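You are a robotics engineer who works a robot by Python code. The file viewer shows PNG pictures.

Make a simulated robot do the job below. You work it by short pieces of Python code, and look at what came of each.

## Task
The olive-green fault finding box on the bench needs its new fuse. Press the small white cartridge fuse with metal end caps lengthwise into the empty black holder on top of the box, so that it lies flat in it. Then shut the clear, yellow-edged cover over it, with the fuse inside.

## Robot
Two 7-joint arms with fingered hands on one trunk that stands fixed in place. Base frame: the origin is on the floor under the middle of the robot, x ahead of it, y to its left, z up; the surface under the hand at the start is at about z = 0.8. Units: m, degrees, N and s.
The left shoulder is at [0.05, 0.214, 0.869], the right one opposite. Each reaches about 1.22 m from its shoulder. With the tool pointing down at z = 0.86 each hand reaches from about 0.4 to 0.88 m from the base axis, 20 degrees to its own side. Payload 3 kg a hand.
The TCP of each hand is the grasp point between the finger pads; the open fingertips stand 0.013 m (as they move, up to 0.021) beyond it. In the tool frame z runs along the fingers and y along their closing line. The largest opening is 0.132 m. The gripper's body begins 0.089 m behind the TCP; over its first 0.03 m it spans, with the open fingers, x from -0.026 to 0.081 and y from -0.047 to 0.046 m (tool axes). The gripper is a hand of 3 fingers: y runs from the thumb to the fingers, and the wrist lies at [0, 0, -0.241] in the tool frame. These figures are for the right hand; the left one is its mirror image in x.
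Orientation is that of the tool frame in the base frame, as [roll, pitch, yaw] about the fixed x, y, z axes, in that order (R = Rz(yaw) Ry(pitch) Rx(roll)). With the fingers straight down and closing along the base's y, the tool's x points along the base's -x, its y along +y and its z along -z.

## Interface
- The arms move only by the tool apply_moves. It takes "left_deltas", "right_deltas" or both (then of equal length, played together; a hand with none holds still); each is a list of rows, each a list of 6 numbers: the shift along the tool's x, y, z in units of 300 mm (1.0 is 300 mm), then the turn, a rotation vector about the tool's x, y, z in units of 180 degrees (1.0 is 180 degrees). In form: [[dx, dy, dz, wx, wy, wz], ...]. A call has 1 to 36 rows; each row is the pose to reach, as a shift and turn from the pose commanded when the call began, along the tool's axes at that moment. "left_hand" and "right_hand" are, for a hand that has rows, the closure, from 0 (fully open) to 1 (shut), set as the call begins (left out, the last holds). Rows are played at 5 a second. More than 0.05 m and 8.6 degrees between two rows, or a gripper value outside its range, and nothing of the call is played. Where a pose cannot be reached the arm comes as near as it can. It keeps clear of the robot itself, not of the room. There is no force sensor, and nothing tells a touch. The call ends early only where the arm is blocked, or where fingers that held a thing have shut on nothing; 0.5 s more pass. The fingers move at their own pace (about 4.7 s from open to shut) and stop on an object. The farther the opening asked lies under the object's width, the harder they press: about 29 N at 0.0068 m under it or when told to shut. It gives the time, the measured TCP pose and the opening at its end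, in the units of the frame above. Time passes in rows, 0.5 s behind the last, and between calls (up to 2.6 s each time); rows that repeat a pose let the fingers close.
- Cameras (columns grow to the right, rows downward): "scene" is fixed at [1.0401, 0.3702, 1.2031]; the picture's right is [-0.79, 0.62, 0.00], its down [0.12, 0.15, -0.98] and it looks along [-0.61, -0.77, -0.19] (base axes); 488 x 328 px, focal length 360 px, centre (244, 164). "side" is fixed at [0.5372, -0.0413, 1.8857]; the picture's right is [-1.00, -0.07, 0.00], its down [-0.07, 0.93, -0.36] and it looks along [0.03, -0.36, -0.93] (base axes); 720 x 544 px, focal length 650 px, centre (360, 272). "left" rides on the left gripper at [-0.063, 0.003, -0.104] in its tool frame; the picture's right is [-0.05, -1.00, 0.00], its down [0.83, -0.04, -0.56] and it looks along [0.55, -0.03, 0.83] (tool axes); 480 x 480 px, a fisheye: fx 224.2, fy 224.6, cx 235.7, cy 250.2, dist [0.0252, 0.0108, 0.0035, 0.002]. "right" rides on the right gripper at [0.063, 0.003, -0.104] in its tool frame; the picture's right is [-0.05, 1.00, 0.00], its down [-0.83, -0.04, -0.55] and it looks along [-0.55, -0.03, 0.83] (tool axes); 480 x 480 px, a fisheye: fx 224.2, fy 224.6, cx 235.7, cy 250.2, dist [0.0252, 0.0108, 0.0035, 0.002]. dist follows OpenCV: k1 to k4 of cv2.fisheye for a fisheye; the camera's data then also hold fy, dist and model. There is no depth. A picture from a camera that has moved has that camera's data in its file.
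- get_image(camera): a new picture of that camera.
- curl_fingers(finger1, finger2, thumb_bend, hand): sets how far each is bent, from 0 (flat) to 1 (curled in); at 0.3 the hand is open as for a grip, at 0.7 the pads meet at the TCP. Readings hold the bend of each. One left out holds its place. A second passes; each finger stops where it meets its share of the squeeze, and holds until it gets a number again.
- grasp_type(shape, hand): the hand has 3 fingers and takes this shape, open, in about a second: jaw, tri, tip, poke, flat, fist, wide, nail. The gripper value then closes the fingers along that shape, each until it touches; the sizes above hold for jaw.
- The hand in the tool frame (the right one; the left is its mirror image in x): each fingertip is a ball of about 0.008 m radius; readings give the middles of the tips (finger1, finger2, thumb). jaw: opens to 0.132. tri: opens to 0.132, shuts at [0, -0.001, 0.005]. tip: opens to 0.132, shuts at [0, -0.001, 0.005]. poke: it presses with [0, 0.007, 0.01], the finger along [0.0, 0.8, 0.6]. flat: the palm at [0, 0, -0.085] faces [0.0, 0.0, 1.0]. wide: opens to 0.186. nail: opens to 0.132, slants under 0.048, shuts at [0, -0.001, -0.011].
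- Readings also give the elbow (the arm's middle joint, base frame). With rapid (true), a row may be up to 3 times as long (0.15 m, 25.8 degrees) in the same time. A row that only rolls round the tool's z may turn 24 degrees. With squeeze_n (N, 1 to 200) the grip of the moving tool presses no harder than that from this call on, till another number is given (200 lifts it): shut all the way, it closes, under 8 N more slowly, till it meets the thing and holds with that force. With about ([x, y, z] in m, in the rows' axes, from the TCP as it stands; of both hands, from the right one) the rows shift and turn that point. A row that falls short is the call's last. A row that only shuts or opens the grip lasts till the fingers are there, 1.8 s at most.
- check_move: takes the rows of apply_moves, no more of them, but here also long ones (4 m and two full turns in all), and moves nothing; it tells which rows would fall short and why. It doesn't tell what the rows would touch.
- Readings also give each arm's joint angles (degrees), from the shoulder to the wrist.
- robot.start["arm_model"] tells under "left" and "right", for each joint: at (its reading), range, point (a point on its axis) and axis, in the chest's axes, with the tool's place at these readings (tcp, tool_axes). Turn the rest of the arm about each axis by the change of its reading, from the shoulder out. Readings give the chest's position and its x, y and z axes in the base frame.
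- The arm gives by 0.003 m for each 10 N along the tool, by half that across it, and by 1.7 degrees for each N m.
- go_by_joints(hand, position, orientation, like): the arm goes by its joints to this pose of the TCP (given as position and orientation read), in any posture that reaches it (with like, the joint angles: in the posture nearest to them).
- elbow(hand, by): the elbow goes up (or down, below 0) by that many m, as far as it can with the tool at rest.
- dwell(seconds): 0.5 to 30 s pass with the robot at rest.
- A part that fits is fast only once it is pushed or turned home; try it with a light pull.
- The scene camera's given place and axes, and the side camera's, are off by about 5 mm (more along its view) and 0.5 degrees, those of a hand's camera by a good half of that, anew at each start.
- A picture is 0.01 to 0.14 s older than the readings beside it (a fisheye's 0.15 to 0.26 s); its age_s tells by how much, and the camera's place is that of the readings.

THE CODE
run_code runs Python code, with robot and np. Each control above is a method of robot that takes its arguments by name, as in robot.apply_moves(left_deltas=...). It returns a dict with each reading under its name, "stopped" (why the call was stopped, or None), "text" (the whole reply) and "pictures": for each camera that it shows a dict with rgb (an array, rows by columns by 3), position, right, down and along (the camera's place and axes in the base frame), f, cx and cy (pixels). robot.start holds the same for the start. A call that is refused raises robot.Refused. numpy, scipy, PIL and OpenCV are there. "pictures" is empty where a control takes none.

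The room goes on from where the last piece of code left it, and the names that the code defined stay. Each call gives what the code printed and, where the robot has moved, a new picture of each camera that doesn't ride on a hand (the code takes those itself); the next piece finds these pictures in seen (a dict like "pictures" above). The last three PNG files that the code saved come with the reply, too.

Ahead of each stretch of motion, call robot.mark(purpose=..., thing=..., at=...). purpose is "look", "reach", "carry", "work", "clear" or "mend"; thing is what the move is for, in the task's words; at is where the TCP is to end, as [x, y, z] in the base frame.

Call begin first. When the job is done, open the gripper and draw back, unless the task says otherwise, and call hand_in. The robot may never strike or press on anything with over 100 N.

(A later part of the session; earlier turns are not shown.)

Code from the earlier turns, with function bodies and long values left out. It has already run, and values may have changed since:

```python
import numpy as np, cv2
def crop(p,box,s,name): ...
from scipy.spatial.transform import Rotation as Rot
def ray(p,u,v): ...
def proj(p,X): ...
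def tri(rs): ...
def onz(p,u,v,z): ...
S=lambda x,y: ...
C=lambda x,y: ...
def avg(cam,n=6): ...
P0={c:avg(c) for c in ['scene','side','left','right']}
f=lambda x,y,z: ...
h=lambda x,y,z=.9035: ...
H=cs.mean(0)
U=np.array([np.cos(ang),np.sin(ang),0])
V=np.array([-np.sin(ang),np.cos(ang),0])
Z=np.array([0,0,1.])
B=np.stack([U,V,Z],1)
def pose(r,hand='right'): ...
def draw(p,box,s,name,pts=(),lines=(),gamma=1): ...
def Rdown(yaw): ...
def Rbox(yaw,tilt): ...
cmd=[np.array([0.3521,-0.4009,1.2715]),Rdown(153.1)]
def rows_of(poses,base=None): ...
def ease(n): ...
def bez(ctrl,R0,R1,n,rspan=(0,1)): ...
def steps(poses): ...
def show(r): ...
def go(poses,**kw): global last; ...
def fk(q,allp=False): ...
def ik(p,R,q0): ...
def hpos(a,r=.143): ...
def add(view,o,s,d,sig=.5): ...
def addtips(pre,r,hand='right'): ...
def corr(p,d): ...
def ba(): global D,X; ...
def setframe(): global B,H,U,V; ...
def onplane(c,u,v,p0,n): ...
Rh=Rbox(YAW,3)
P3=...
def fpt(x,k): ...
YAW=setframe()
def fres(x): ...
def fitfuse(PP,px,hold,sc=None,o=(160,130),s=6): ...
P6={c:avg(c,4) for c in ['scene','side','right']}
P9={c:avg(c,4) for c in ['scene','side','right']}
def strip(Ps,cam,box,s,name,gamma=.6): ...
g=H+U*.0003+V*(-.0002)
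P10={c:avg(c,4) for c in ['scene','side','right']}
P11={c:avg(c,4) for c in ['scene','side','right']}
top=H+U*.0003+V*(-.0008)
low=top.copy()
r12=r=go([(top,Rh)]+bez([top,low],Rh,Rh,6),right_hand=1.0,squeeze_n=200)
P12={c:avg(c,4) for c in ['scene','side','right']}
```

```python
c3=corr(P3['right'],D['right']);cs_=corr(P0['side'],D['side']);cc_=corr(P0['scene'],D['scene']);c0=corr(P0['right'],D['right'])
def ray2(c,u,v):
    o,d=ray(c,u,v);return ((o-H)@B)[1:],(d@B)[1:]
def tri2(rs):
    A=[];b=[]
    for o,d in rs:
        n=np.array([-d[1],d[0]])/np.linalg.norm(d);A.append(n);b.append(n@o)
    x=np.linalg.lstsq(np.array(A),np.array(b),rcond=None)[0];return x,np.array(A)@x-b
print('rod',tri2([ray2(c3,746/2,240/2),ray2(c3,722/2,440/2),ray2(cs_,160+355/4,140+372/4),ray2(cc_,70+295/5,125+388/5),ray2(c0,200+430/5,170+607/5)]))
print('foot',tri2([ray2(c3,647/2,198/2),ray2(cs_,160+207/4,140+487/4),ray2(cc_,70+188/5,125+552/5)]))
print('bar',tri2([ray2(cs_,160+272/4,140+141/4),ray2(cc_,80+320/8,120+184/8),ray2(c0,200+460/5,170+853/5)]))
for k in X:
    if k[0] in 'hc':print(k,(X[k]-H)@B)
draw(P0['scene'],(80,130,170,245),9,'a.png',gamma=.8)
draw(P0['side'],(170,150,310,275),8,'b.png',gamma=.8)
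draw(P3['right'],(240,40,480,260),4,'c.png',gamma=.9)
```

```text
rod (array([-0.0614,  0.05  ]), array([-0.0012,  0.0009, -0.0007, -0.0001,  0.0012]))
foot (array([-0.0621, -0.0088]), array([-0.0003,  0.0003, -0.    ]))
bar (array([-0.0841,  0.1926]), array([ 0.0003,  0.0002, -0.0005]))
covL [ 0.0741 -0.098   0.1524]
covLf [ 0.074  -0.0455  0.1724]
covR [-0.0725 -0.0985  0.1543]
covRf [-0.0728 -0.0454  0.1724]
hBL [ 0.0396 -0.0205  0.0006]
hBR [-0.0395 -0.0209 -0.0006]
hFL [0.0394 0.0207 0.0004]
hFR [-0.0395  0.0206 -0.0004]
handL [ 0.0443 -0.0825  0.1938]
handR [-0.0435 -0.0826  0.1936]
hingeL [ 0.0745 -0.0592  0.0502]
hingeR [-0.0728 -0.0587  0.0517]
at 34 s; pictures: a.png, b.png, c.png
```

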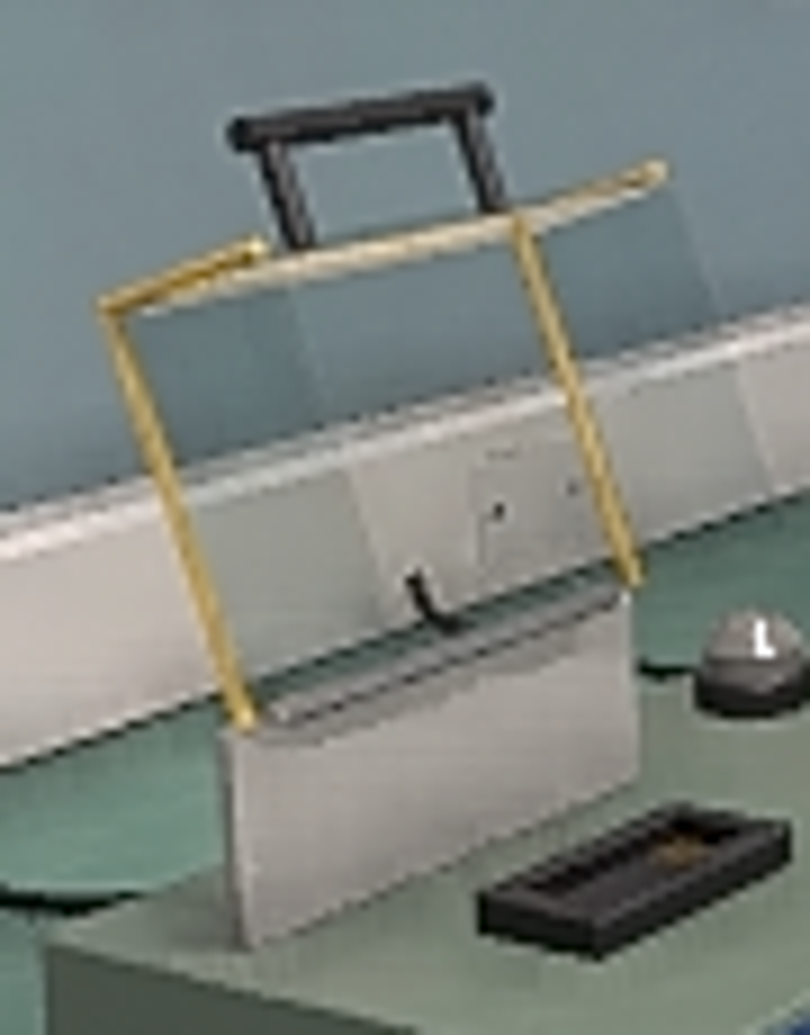

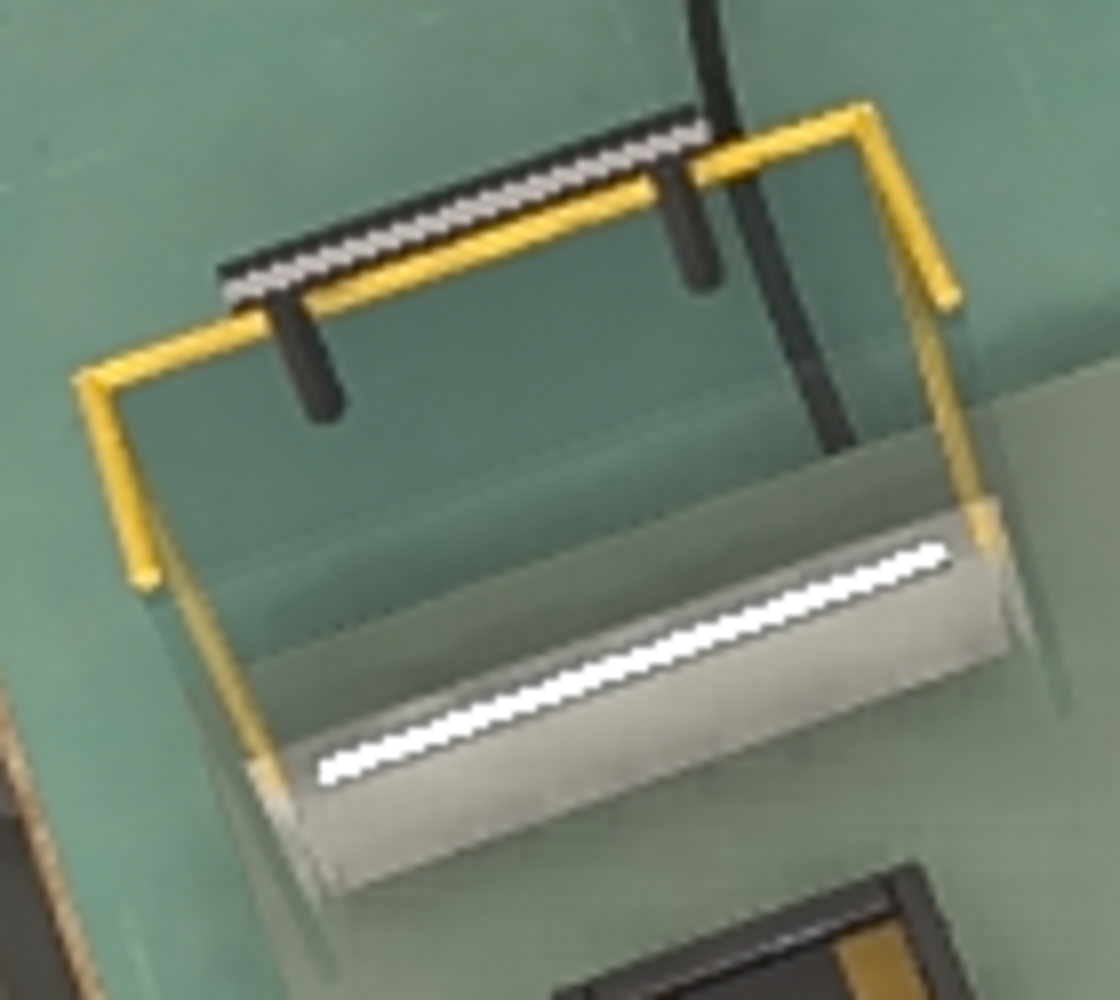

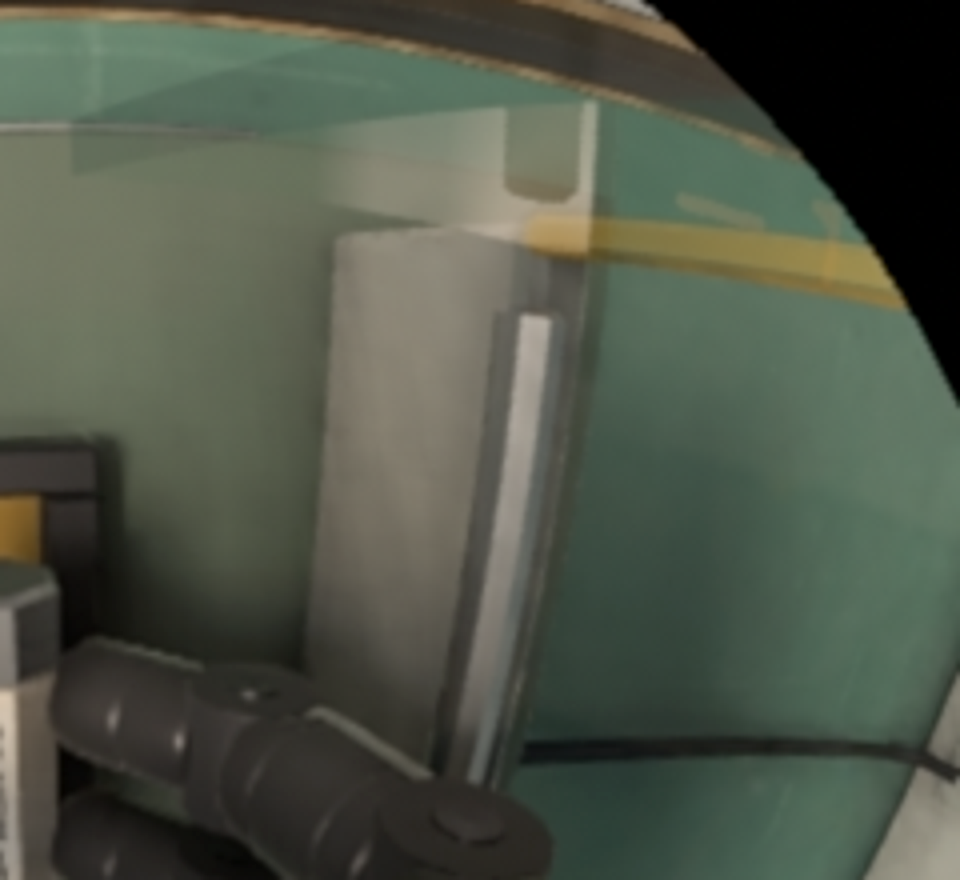

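```python
HG=H+U*.0005-V*.0605+Z*.050
bar=H+U*.0005-V*.0835+Z*.193
rad=np.linalg.norm(bar-HG);a0=np.degrees(np.arctan2((bar-HG)@Z,(bar-HG)@V));print(rad,a0)
bt=np.array([0,-.001,.003])
def Rl_(t,lean=0): return Rbox(YAW,t)@Rot.from_euler('y',lean,degrees=True).as_matrix()
def arc(t0,t1,n,a1=-11,lean=0,s0=0,s1=1):
    out=[]
    for s in s0+(s1-s0)*ease(n):
        R=Rl_(t0+(t1-t0)*s,lean);out.append((hpos(a0+(a1-a0)*s,rad)-R@bt,R))
    return out
def approach(t0,lean=0,back=.03):
    R=Rl_(t0,lean);pre=bar-R@bt-R[:,2]*back
    p0=cmd[0]
    return bez([p0,p0+Z*.04,p0+Z*.06+V*.08,H+Z*.27+V*.07,pre-R[:,2]*.035+V*.02,pre],cmd[1],R,18,(.12,.9))
cov=[]
for u in np.linspace(-.074,.074,31):
    for s in np.linspace(0,1,12):
        cov.append([u,-.098+s*.054,.153+s*.02]);cov.append([u,-.06-s*.038,.05+s*.103]);cov.append([u,-.06,-.01+s*.06])
    if abs(u)<.046: cov.append([u,-.0835,.198]);cov.append([u,-.0785,.193])
for u in(-.074,.074):
    for s in np.linspace(0,1,22):
        for w in np.linspace(0,1,12): cov.append([u,-.06-s*.038+w*.054,.05+s*.103+w*.02])
cov=H+np.array(cov)@B.T
def spheres(w):
    h=w/2+.008;S_=[]
    for x,sg in[(.012,1),(-.012,1),(0,-1)]:
        S_+=[(x,sg*h,.005,.008),(x,sg*(h+.013),-.014,.009),(x,sg*(h*.5+.039),-.042,.011),(x,sg*.04,-.065,.011),(x,sg*.03,-.1,.018)]
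    S_+=[(.069,.003,-.112,.018),(-.035,0,-.115,.016),(0,0,-.125,.036),(0,0,-.16,.033),(0,0,-.22,.055)]
    return np.array(S_)
def clear(ps,w):
    S_=spheres(w);return [round(float((np.linalg.norm((p+S_[:,:3]@R.T)[:,None]-cov[None],axis=2).min(1)-S_[:,3]).min()),3) for p,R in ps]
print('wrist lean',-Rl_(20,8)[:,2]@B)
for t0,t1,lean in [(15,35,0),(20,35,0),(25,30,0),(25,35,0),(25,40,0),(30,35,0),(30,40,0),(20,40,6),(25,40,6),(25,45,6),(20,45,10)]:
    ap=approach(t0,lean);ac=arc(t0,t1,16,lean=lean)
    print(t0,t1,lean,min(clear(ap,.028)),robot.check_move(right_deltas=rows_of(ap+ac))['text'].split('\n')[0])
print(clear(approach(25),.028),steps(approach(25)))
for p,R in approach(25):print((p-H)@B)
```

```text
0.1448378403594862 99.13715101413874
wrist lean [-0.1392  0.3387  0.9305]
15 35 0 0.004 every row is in reach
20 35 0 0.004 every row is in reach
25 30 0 0.004 every row is in reach
25 35 0 0.004 every row is in reach
25 40 0 0.004 every row is in reach
30 35 0 0.004 every row is in reach
30 40 0 0.004 every row is in reach
20 40 6 0.004 every row is in reach
25 40 6 0.004 every row is in reach
25 45 6 0.004 every row is in reach
20 45 10 0.004 every row is in reach
[0.004, 0.009, 0.017, 0.023, 0.029, 0.036, 0.03, 0.035, 0.044, 0.048, 0.049, 0.054, 0.054, 0.044, 0.035, 0.028, 0.025, 0.023] (np.float64(0.025897138742515344), np.float64(2.3407566575270664))
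[ 0.0003 -0.0006  0.0168]
[0.0003 0.0013 0.0245]
[0.0003 0.0067 0.0357]
[0.0003 0.0148 0.0498]
[0.0003 0.0238 0.0671]
[0.0003 0.0319 0.0876]
[0.0003 0.0378 0.1108]
[0.0002 0.0405 0.136 ]
[0.0002 0.0389 0.1618]
[0.0003 0.0326 0.1869]
[0.0003 0.0209 0.2093]
[0.0003 0.0043 0.2265]
[ 0.0004 -0.0154  0.2361]
[ 0.0004 -0.0347  0.2381]
[ 0.0005 -0.0506  0.2349]
[ 0.0005 -0.0618  0.2297]
[ 0.0005 -0.0683  0.2251]
[ 0.0005 -0.0705  0.2233]
at 34 s; pictures: scene, side
```

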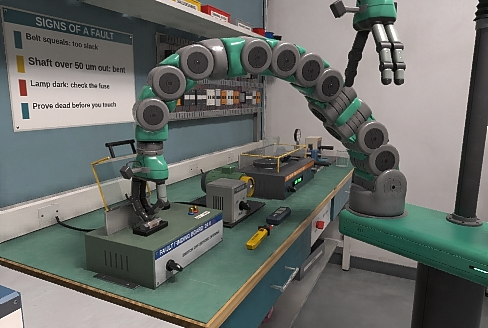

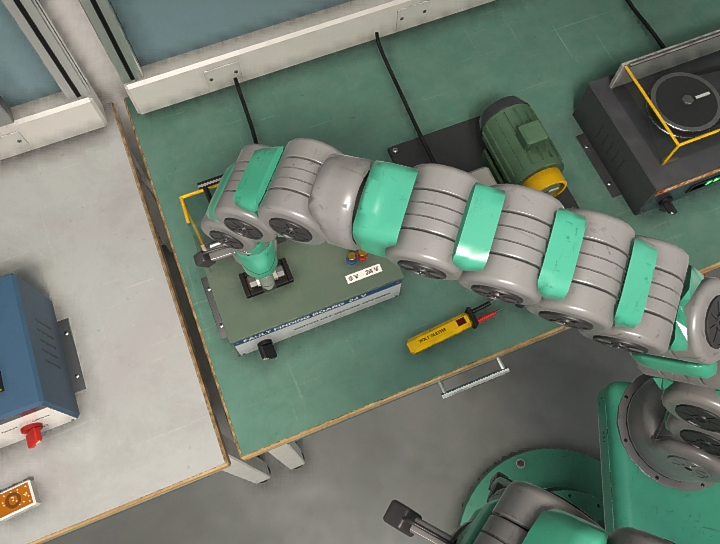

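```python
Rg=Rl_(20)
robot.mark(purpose='reach',thing='handle of the clear, yellow-edged cover',at=(bar-Rg@bt).tolist())
r=go(bez([cmd[0],cmd[0]+Z*.02],cmd[1],cmd[1],2))
ap=approach(20,back=.025);print(clear(ap,.03),steps(ap))
ck=robot.check_move(right_deltas=rows_of(ap+arc(20,38,16)))['text'];print(ck)
if 'every row' in ck and not r['stopped']:
    r13=r=go(ap,right_hand=0.78)
    P13={c:avg(c,4) for c in ['scene','side','right']}
    c=corr(P13['right'],D['right'])
    draw(c,(100,80,380,380),4,'a.png',gamma=.7,pts=[bar+U*.044,bar-U*.044]+[X[k] for k in X if k[:3]=='cov'])
    draw(P13['scene'],(80,90,200,250),7,'b.png',gamma=.7)
    draw(P13['side'],(160,130,330,320),5,'c.png',gamma=.7)
```

```text
stopped None {'time': 34.7, 'right_position': [0.7063, -0.4017, 0.9356], 'right_orientation': [176.9, 0.2, 26.1], 'right_width': 0.0001, 'right_shape': 'jaw', 'right_bend': [0.74, 0.73, 0.74], 'right_fingertips': [[0.0119, -0.0008, 0.0031], [-0.0123, 0.001, 0.0027], [0.0007, -0.0009, 0.0]], 'right_joint angles': [26.6, 15.5, -8.6, 12.8, 9.5, 26.4, 48.5], 'right_elbow': [0.4734, -0.3199, 1.3101], "right joints allow a turn about the tool's z of": [120.0, -220.0]}
meas-cmd [-0.0003  0.001   0.0006] [-0.1775  0.136   0.23  ]
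[0.011, 0.015, 0.013, 0.016, 0.028, 0.026, 0.026, 0.037, 0.044, 0.047, 0.049, 0.053, 0.047, 0.037, 0.029, 0.024, 0.022, 0.019] (np.float64(0.024611646308023535), np.float64(1.8087674834589504))
every row is in reach
right fingertips at the last pose, as now bent (base frame): [[0.682, -0.324, 0.924], [0.661, -0.335, 0.925], [0.67, -0.327, 0.927]]
stopped None {'time': 38.7, 'right_position': [0.7394, -0.4695, 1.121], 'right_orientation': [160.3, 0.0, 25.6], 'right_width': 0.0282, 'right_shape': 'jaw', 'right_bend': [0.61, 0.62, 0.62], 'right_fingertips': [[0.0108, 0.0225, 0.0067], [-0.0127, 0.0216, 0.0044], [0.0001, -0.0239, 0.0043]], 'right_joint angles': [31.1, 15.9, -10.2, 4.3, -1.5, 33.5, 49.8], 'right_elbow': [0.4574, -0.3224, 1.3572], "right joints allow a turn about the tool's z of": [120.0, -220.0]}
meas-cmd [ 0.0003 -0.0002  0.0004] [ 0.2703  0.1302 -0.2424]
at 39 s; pictures: scene, side, a.png, b.png, c.png
```

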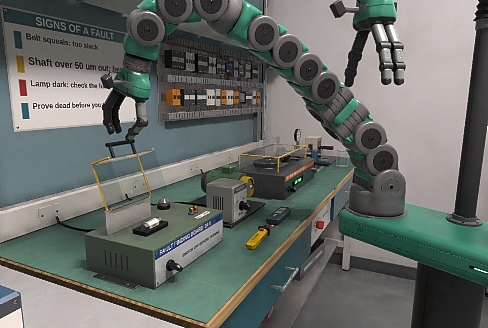

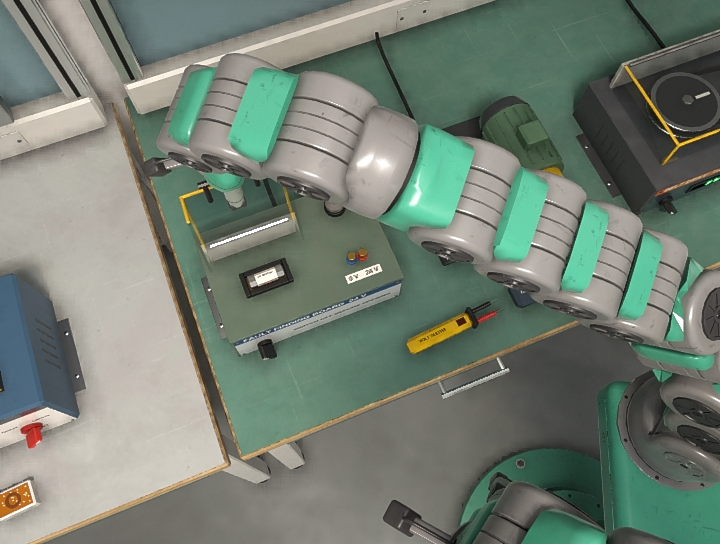

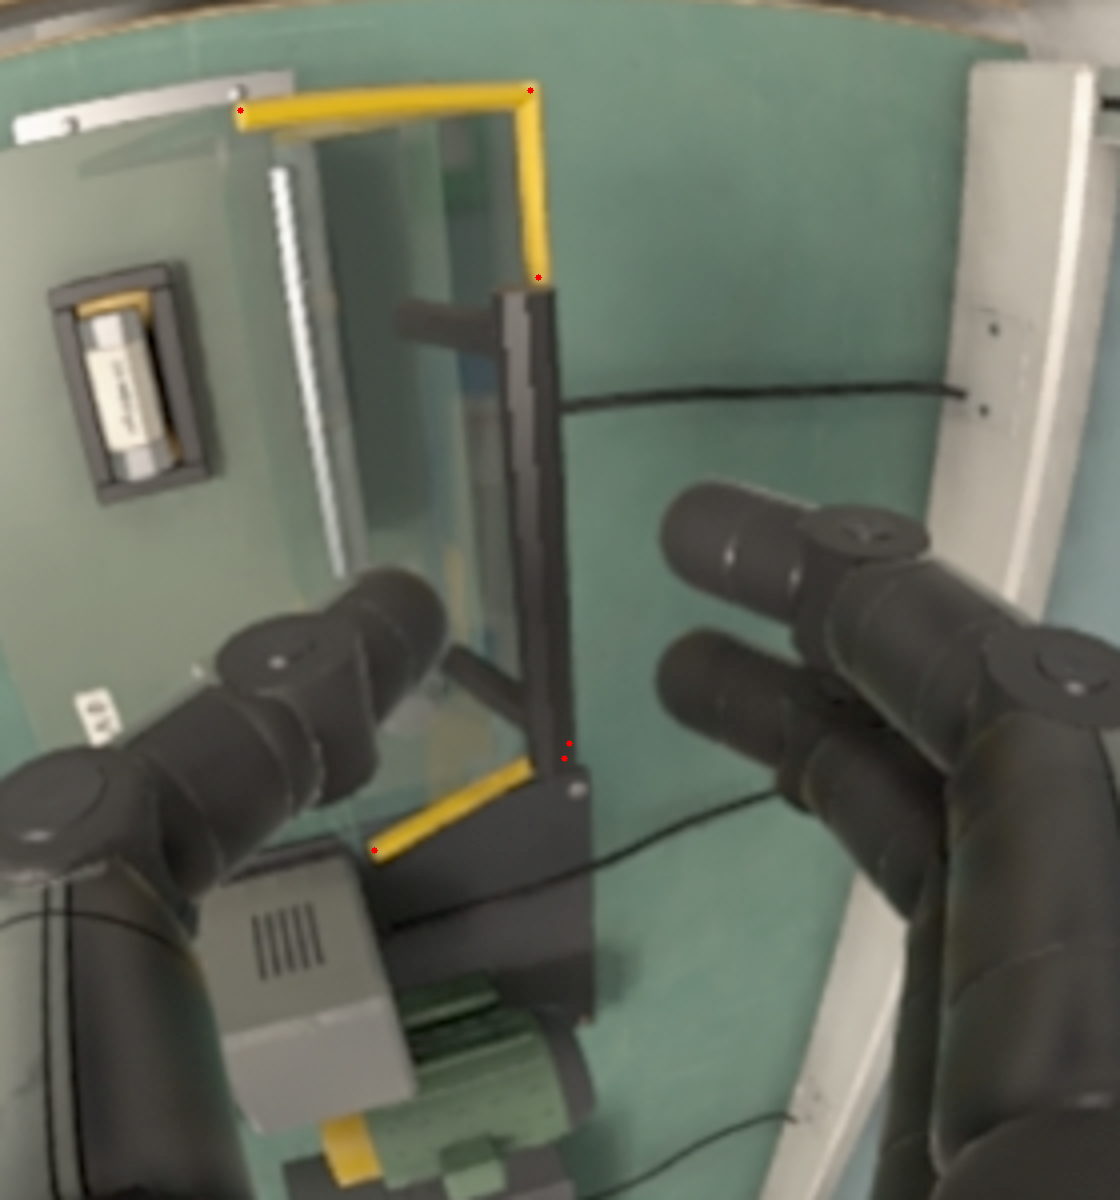

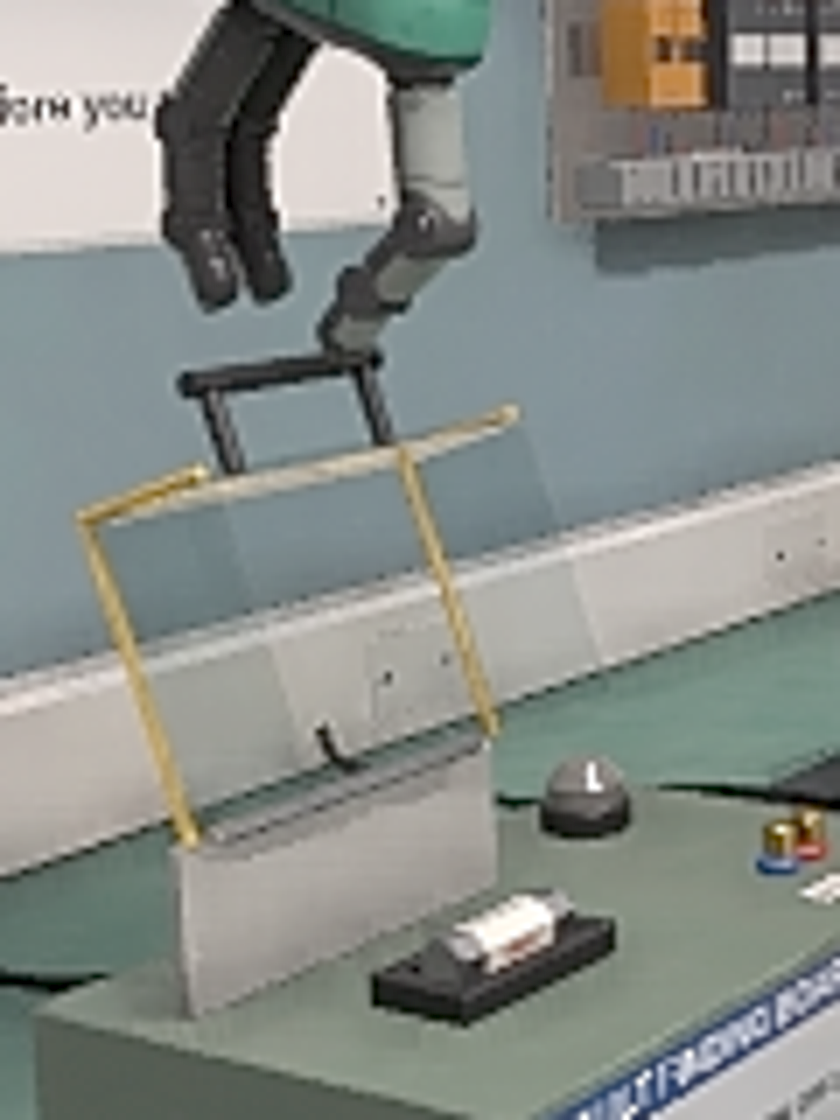

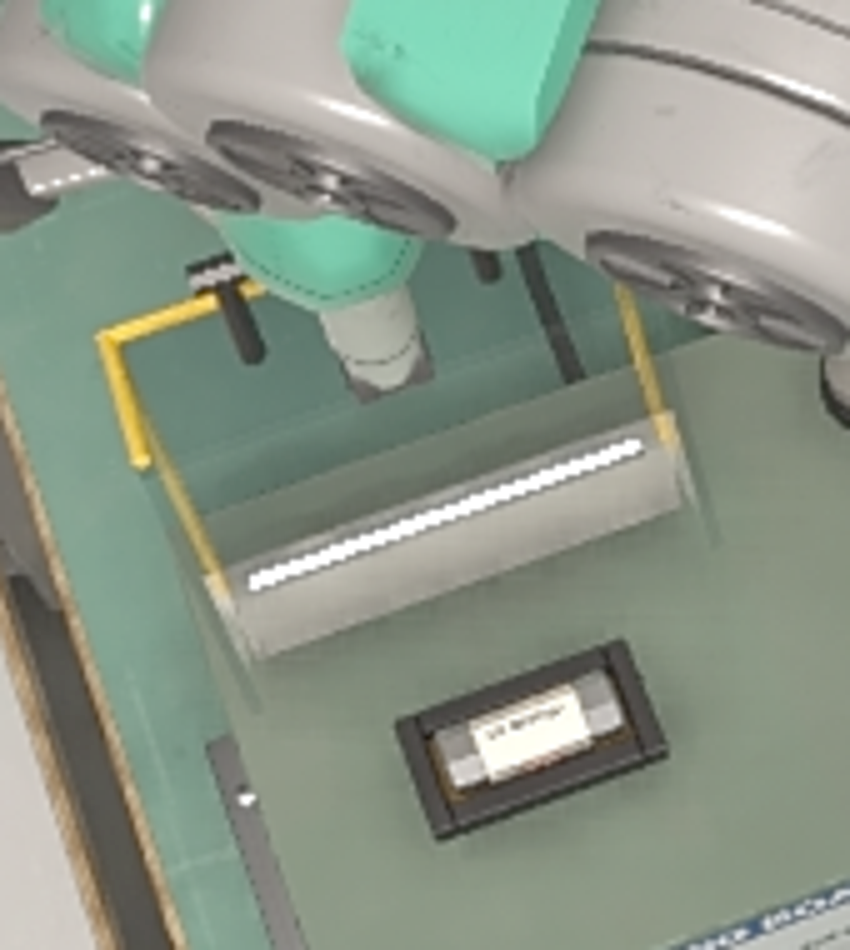

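```python
c=corr(P13['right'],D['right'])
b2,e=tri2([ray2(c,100+525/4,80+292/4),ray2(c,100+541/4,80+550/4),ray2(c,100+552/4,80+740/4),ray2(cc_,80+320/8,120+184/8),ray2(cc_,80+360/9,130+117/9),ray2(cs_,170+465/8,150+208/8)]);print(b2,e)
print('rod',tri2([ray2(c3,746/2,240/2),ray2(c3,722/2,440/2),ray2(c,100+310/4,80+400/4),ray2(cc_,80+450/9,130+650/9)]))
bar=H-U*.0005+V*b2[0]+Z*b2[1];HG=H-U*.0005-V*.060+Z*.050
rad=np.linalg.norm(bar-HG);a0=np.degrees(np.arctan2((bar-HG)@Z,(bar-HG)@V));print(rad,a0)
bt=np.array([0,-.001,.0025])
robot.mark(purpose='reach',thing='handle of the clear, yellow-edged cover',at=(bar-Rg@bt).tolist())
r=go(bez([cmd[0],bar-Rg@bt],cmd[1],Rg,4),right_hand=0.84)
r14=r=go([tuple(cmd)]*2,right_hand=1.0,squeeze_n=8)
P14={c:avg(c,4) for c in ['scene','side','right']}
c=corr(P14['right'],D['right'])
draw(c,(100,80,380,380),4,'a.png',gamma=.6,pts=[bar+U*.044,bar-U*.044]+[X[k] for k in X if k[:3]=='cov'])
draw(P14['scene'],(80,100,170,190),11,'b.png',gamma=.6)
```

```text
[-0.0816  0.1933] [-0.0003 -0.0003 -0.0004 -0.0001 -0.0001  0.0011]
rod (array([-0.0589,  0.0519]), array([-0.0003,  0.0018, -0.0009, -0.0009]))
0.14495852688373256 98.55301861673252
stopped None {'time': 40.1, 'right_position': [0.7416, -0.4767, 1.0981], 'right_orientation': [160.2, -0.1, 25.7], 'right_width': 0.02, 'right_shape': 'jaw', 'right_bend': [0.64, 0.64, 0.64], 'right_fingertips': [[0.0113, 0.0187, 0.0046], [-0.0121, 0.0183, 0.0053], [0.0008, -0.0208, 0.0053]], 'right_joint angles': [31.1, 15.6, -10.2, 5.8, -1.2, 31.7, 49.8], 'right_elbow': [0.4579, -0.3215, 1.3541], "right joints allow a turn about the tool's z of": [120.0, -220.0]}
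meas-cmd [ 0.0005 -0.0009  0.0011] [ 0.2236 -0.0031 -0.1422]
stopped None {'time': 41.6, 'right_position': [0.7413, -0.4768, 1.0976], 'right_orientation': [160.2, 0.0, 25.6], 'right_width': 0.0055, 'right_shape': 'jaw', 'right_bend': [0.69, 0.69, 0.68], 'right_fingertips': [[0.0123, 0.0091, 0.0052], [-0.0119, 0.01, 0.0049], [0.0001, -0.0121, 0.0041]], 'right_joint angles': [31.1, 15.6, -10.2, 5.9, -1.2, 31.6, 49.8], 'right_elbow': [0.4579, -0.3215, 1.3541], "right joints allow a turn about the tool's z of": [120.0, -220.0]}
meas-cmd [ 0.0002 -0.001   0.0006] [ 0.1802  0.0868 -0.2424]
at 42 s; pictures: scene, side, a.png, b.png
```

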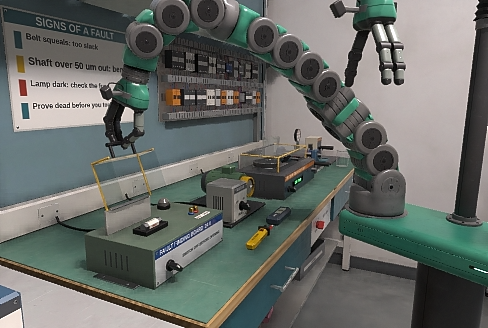

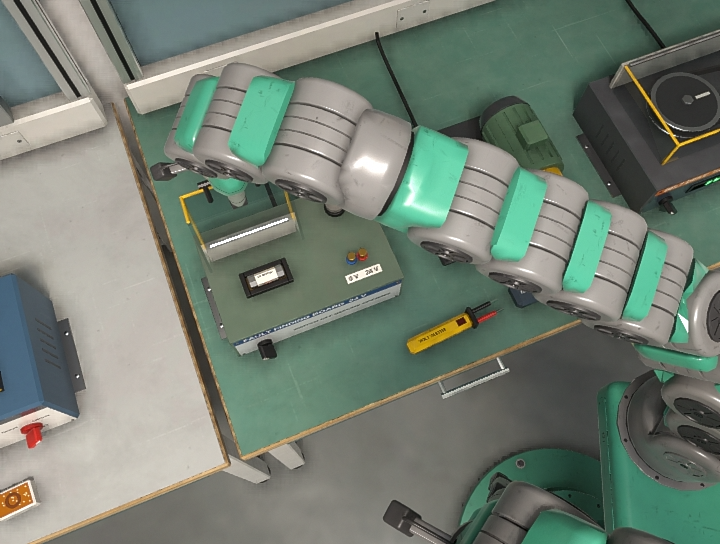

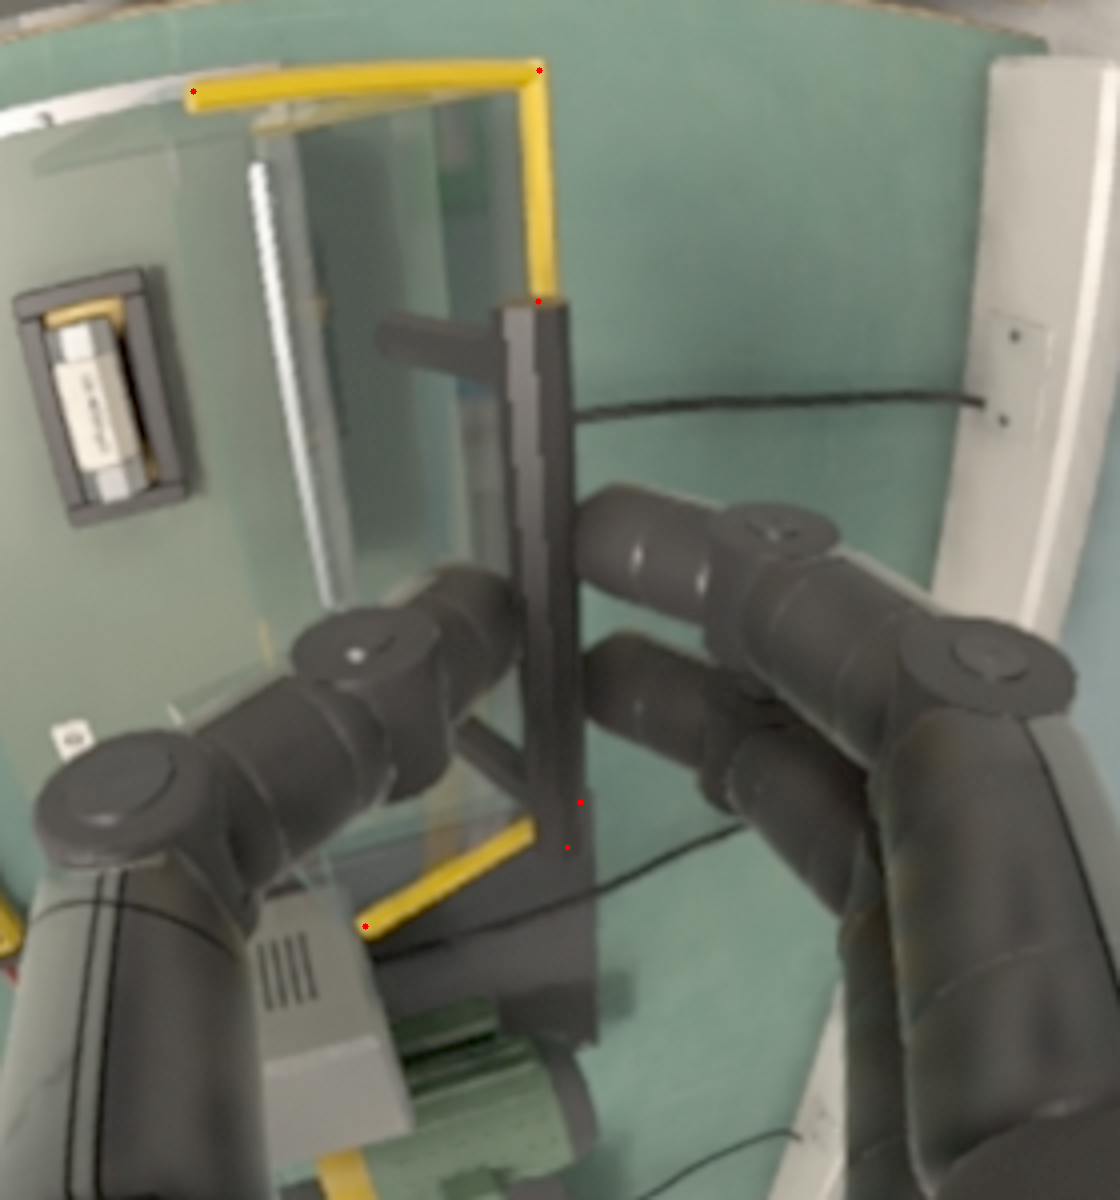

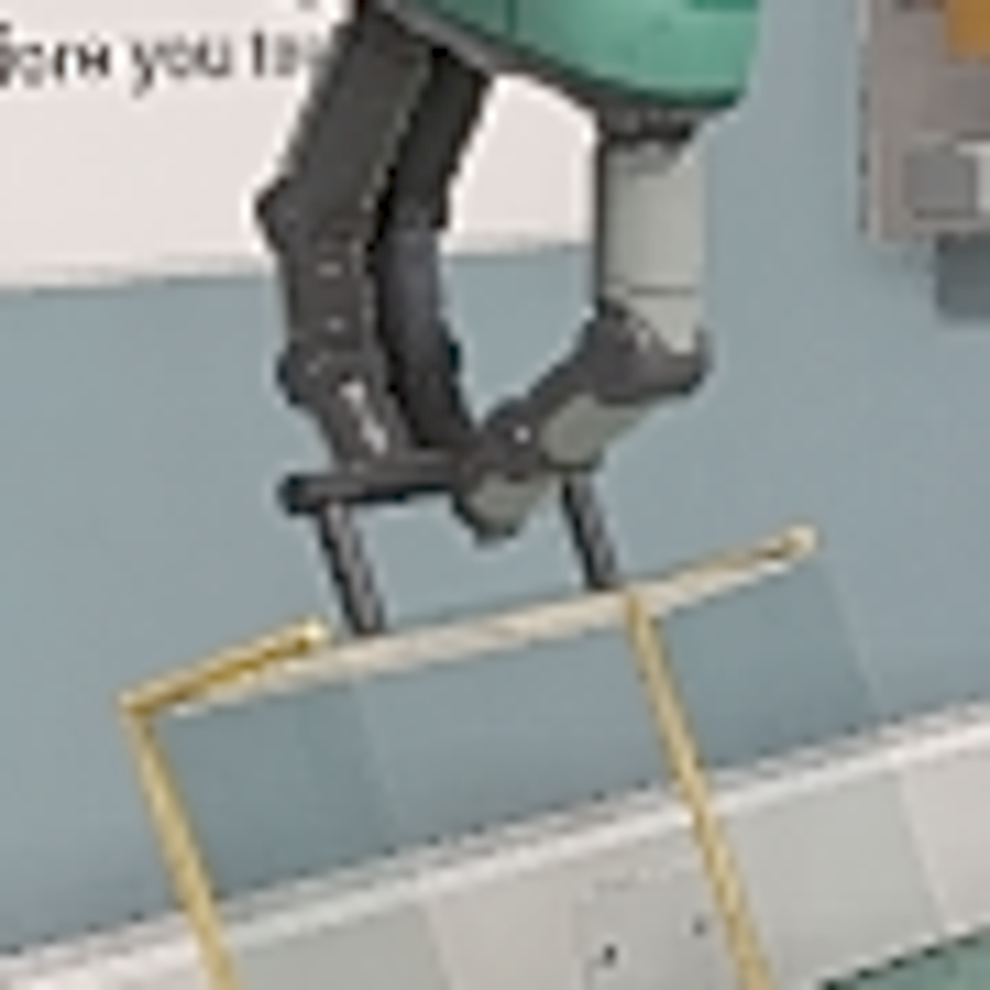

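```python
ac=arc(20,38,24,a1=-7);print(steps(ac))
ck=robot.check_move(right_deltas=rows_of(ac))['text'];print(ck)
if 'every row' in ck:
    robot.mark(purpose='work',thing='clear, yellow-edged cover: shut it over the fuse',at=(hpos(-11.5,rad)-Rl_(38)@bt).tolist())
    r15=r=go(ac)
    P15={c:avg(c,4) for c in ['scene','side','right']}
    c=corr(P15['right'],D['right'])
    draw(c,(100,60,440,380),3,'a.png',gamma=.6,pts=[hpos(-7,rad)+U*.044,hpos(-7,rad)-U*.044])
    draw(P15['scene'],(90,160,230,270),8,'b.png',gamma=.7)
```

```text
(np.float64(0.016686406623948147), np.float64(1.1223958333333341))
every row is in reach
right fingertips at the last pose, as now bent (base frame): [[0.684, -0.331, 0.939], [0.663, -0.341, 0.939], [0.666, -0.32, 0.926]]
stopped None {'time': 48.1, 'right_position': [0.6686, -0.3248, 0.9364], 'right_orientation': [142.2, 0.1, 26.1], 'right_width': 0.0054, 'right_shape': 'jaw', 'right_bend': [0.71, 0.71, 0.68], 'right_fingertips': [[0.012, 0.0071, 0.0038], [-0.0124, 0.0069, 0.0041], [0.0001, -0.0141, 0.0055]], 'right_joint angles': [2.4, 9.9, -11.5, 24.4, -24.7, 14.3, 92.2], 'right_elbow': [0.4051, -0.1283, 1.3249], "right joints allow a turn about the tool's z of": [0.0, -280.0]}
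meas-cmd [-0.      0.0013  0.0005] [0.136  0.1775 0.2574]
at 48 s; pictures: scene, side, a.png, b.png
```

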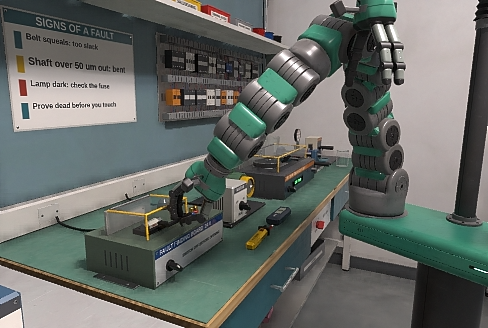

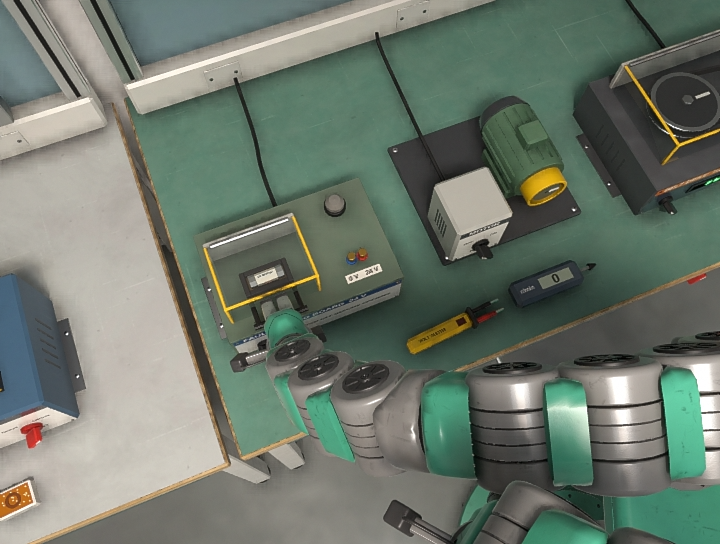

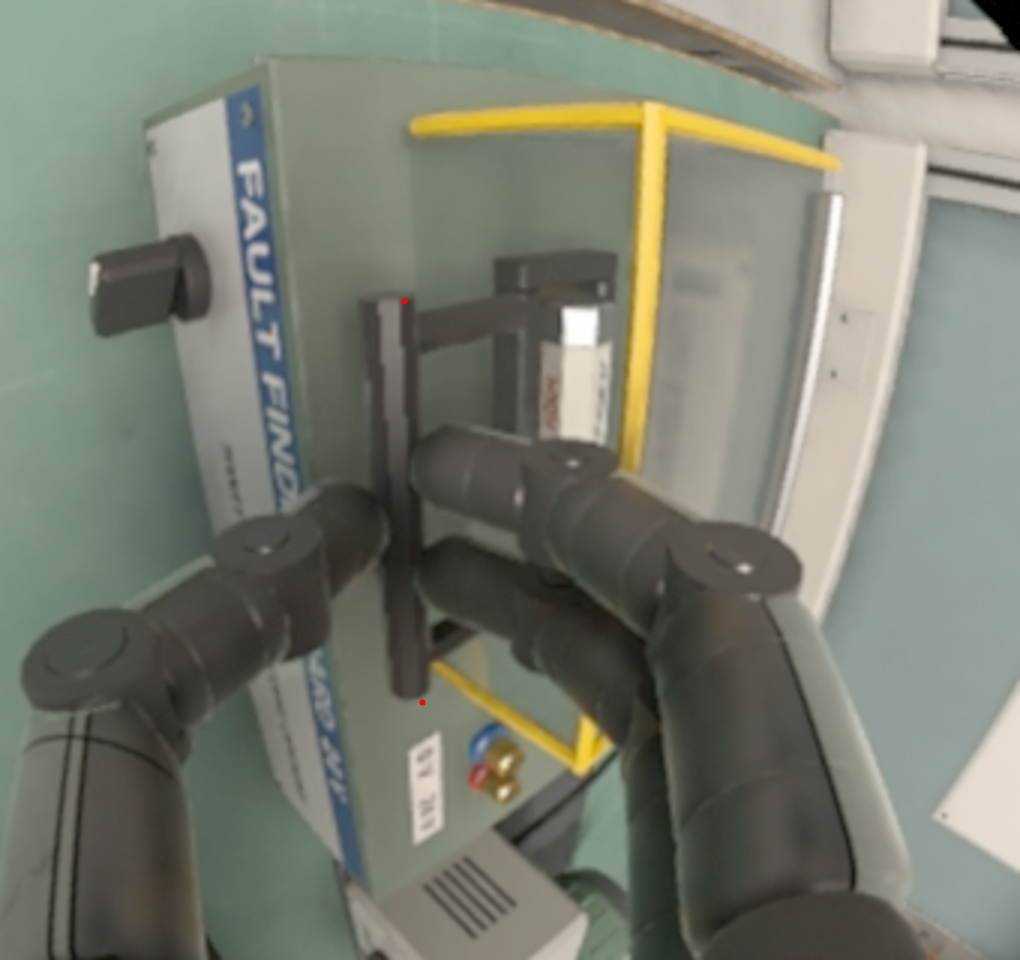

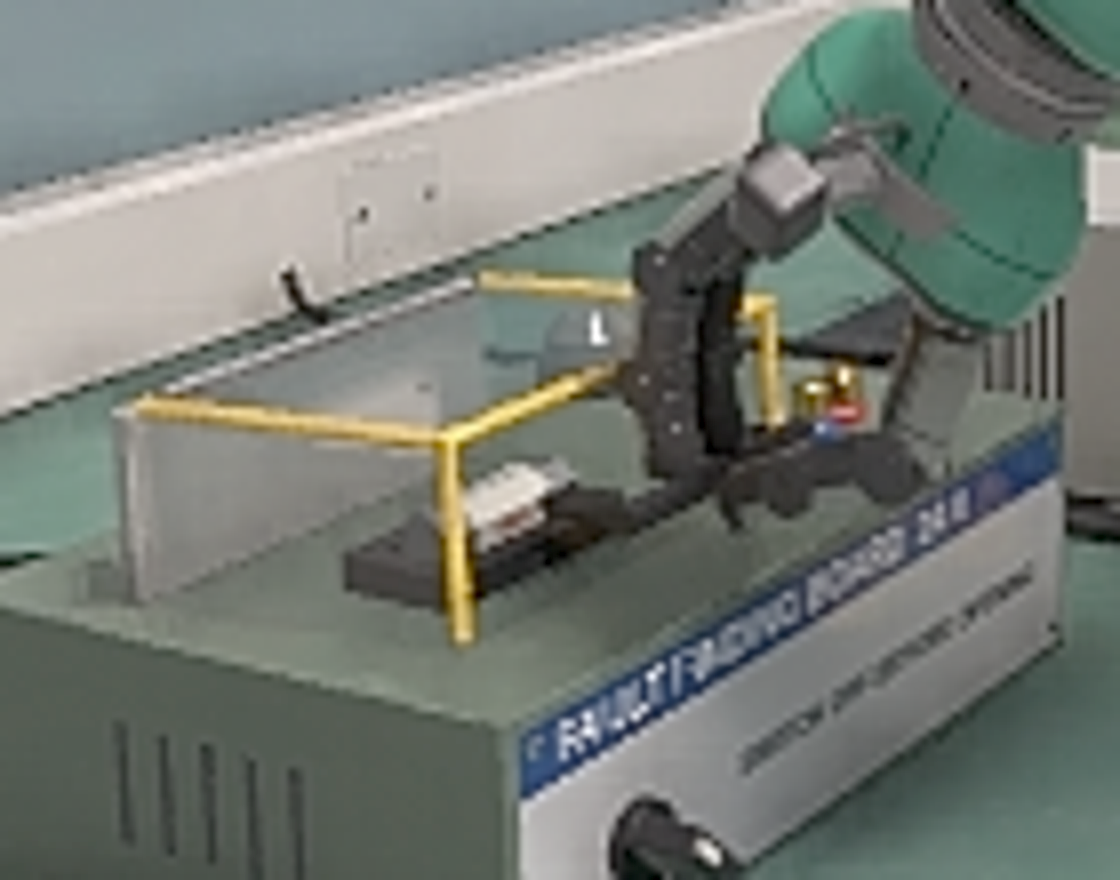

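```python
a,e=tri([ray(c,100+653/3,60+113/3),ray(cc_,90+447/8,160+440/8)]);b,e2=tri([ray(c,100+413/3,60+128/3),ray(cc_,90+463/8,160+640/8)])
print((a-H)@B,(b-H)@B,e,e2,np.degrees(np.arctan2((a-HG)@Z,(a-HG)@V)),np.degrees(np.arctan2((b-a)@V,-(b-a)@Z)))
R38=Rl_(38)
ps=[(hpos(-7-6*s,rad+.001*s)-R38@bt,R38) for s in ease(5)]
out=ps[-1][0]+V*.035+Z*.07
ck=robot.check_move(right_deltas=rows_of(ps))['text'];print(ck)
if 'every row' in ck:
    r16=r=go(ps)
    P16={k:avg(k,4) for k in ['scene','side','right']}
    c=corr(P16['right'],D['right'])
    draw(c,(100,60,440,380),3,'a.png',gamma=.6)
    draw(P16['scene'],(90,160,230,270),8,'b.png',gamma=.7)
```

```text
[0.0746 0.0515 0.0565] [0.0742 0.0545 0.0008] [0.0003, 0.0003] [0.001, 0.001] 3.3559292827267146 3.04760886157046
every row is in reach
right fingertips at the last pose, as now bent (base frame): [[0.684, -0.329, 0.922], [0.662, -0.34, 0.922], [0.666, -0.32, 0.909]]
stopped None {'time': 49.4, 'right_position': [0.6694, -0.3242, 0.9271], 'right_orientation': [141.9, -0.3, 25.8], 'right_width': 0.0063, 'right_shape': 'jaw', 'right_bend': [0.7, 0.7, 0.68], 'right_fingertips': [[0.0124, 0.0085, 0.0046], [-0.0122, 0.0093, 0.0045], [0.0005, -0.0124, 0.0037]], 'right_joint angles': [1.7, 10.2, -10.9, 24.6, -27.5, 14.0, 95.3], 'right_elbow': [0.4092, -0.1312, 1.3168], "right joints allow a turn about the tool's z of": [0.0, -280.0]}
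meas-cmd [0.     0.0034 0.0064] [ 0.0407 -0.3136 -0.0427]
at 49 s; pictures: scene, side, a.png, b.png
```

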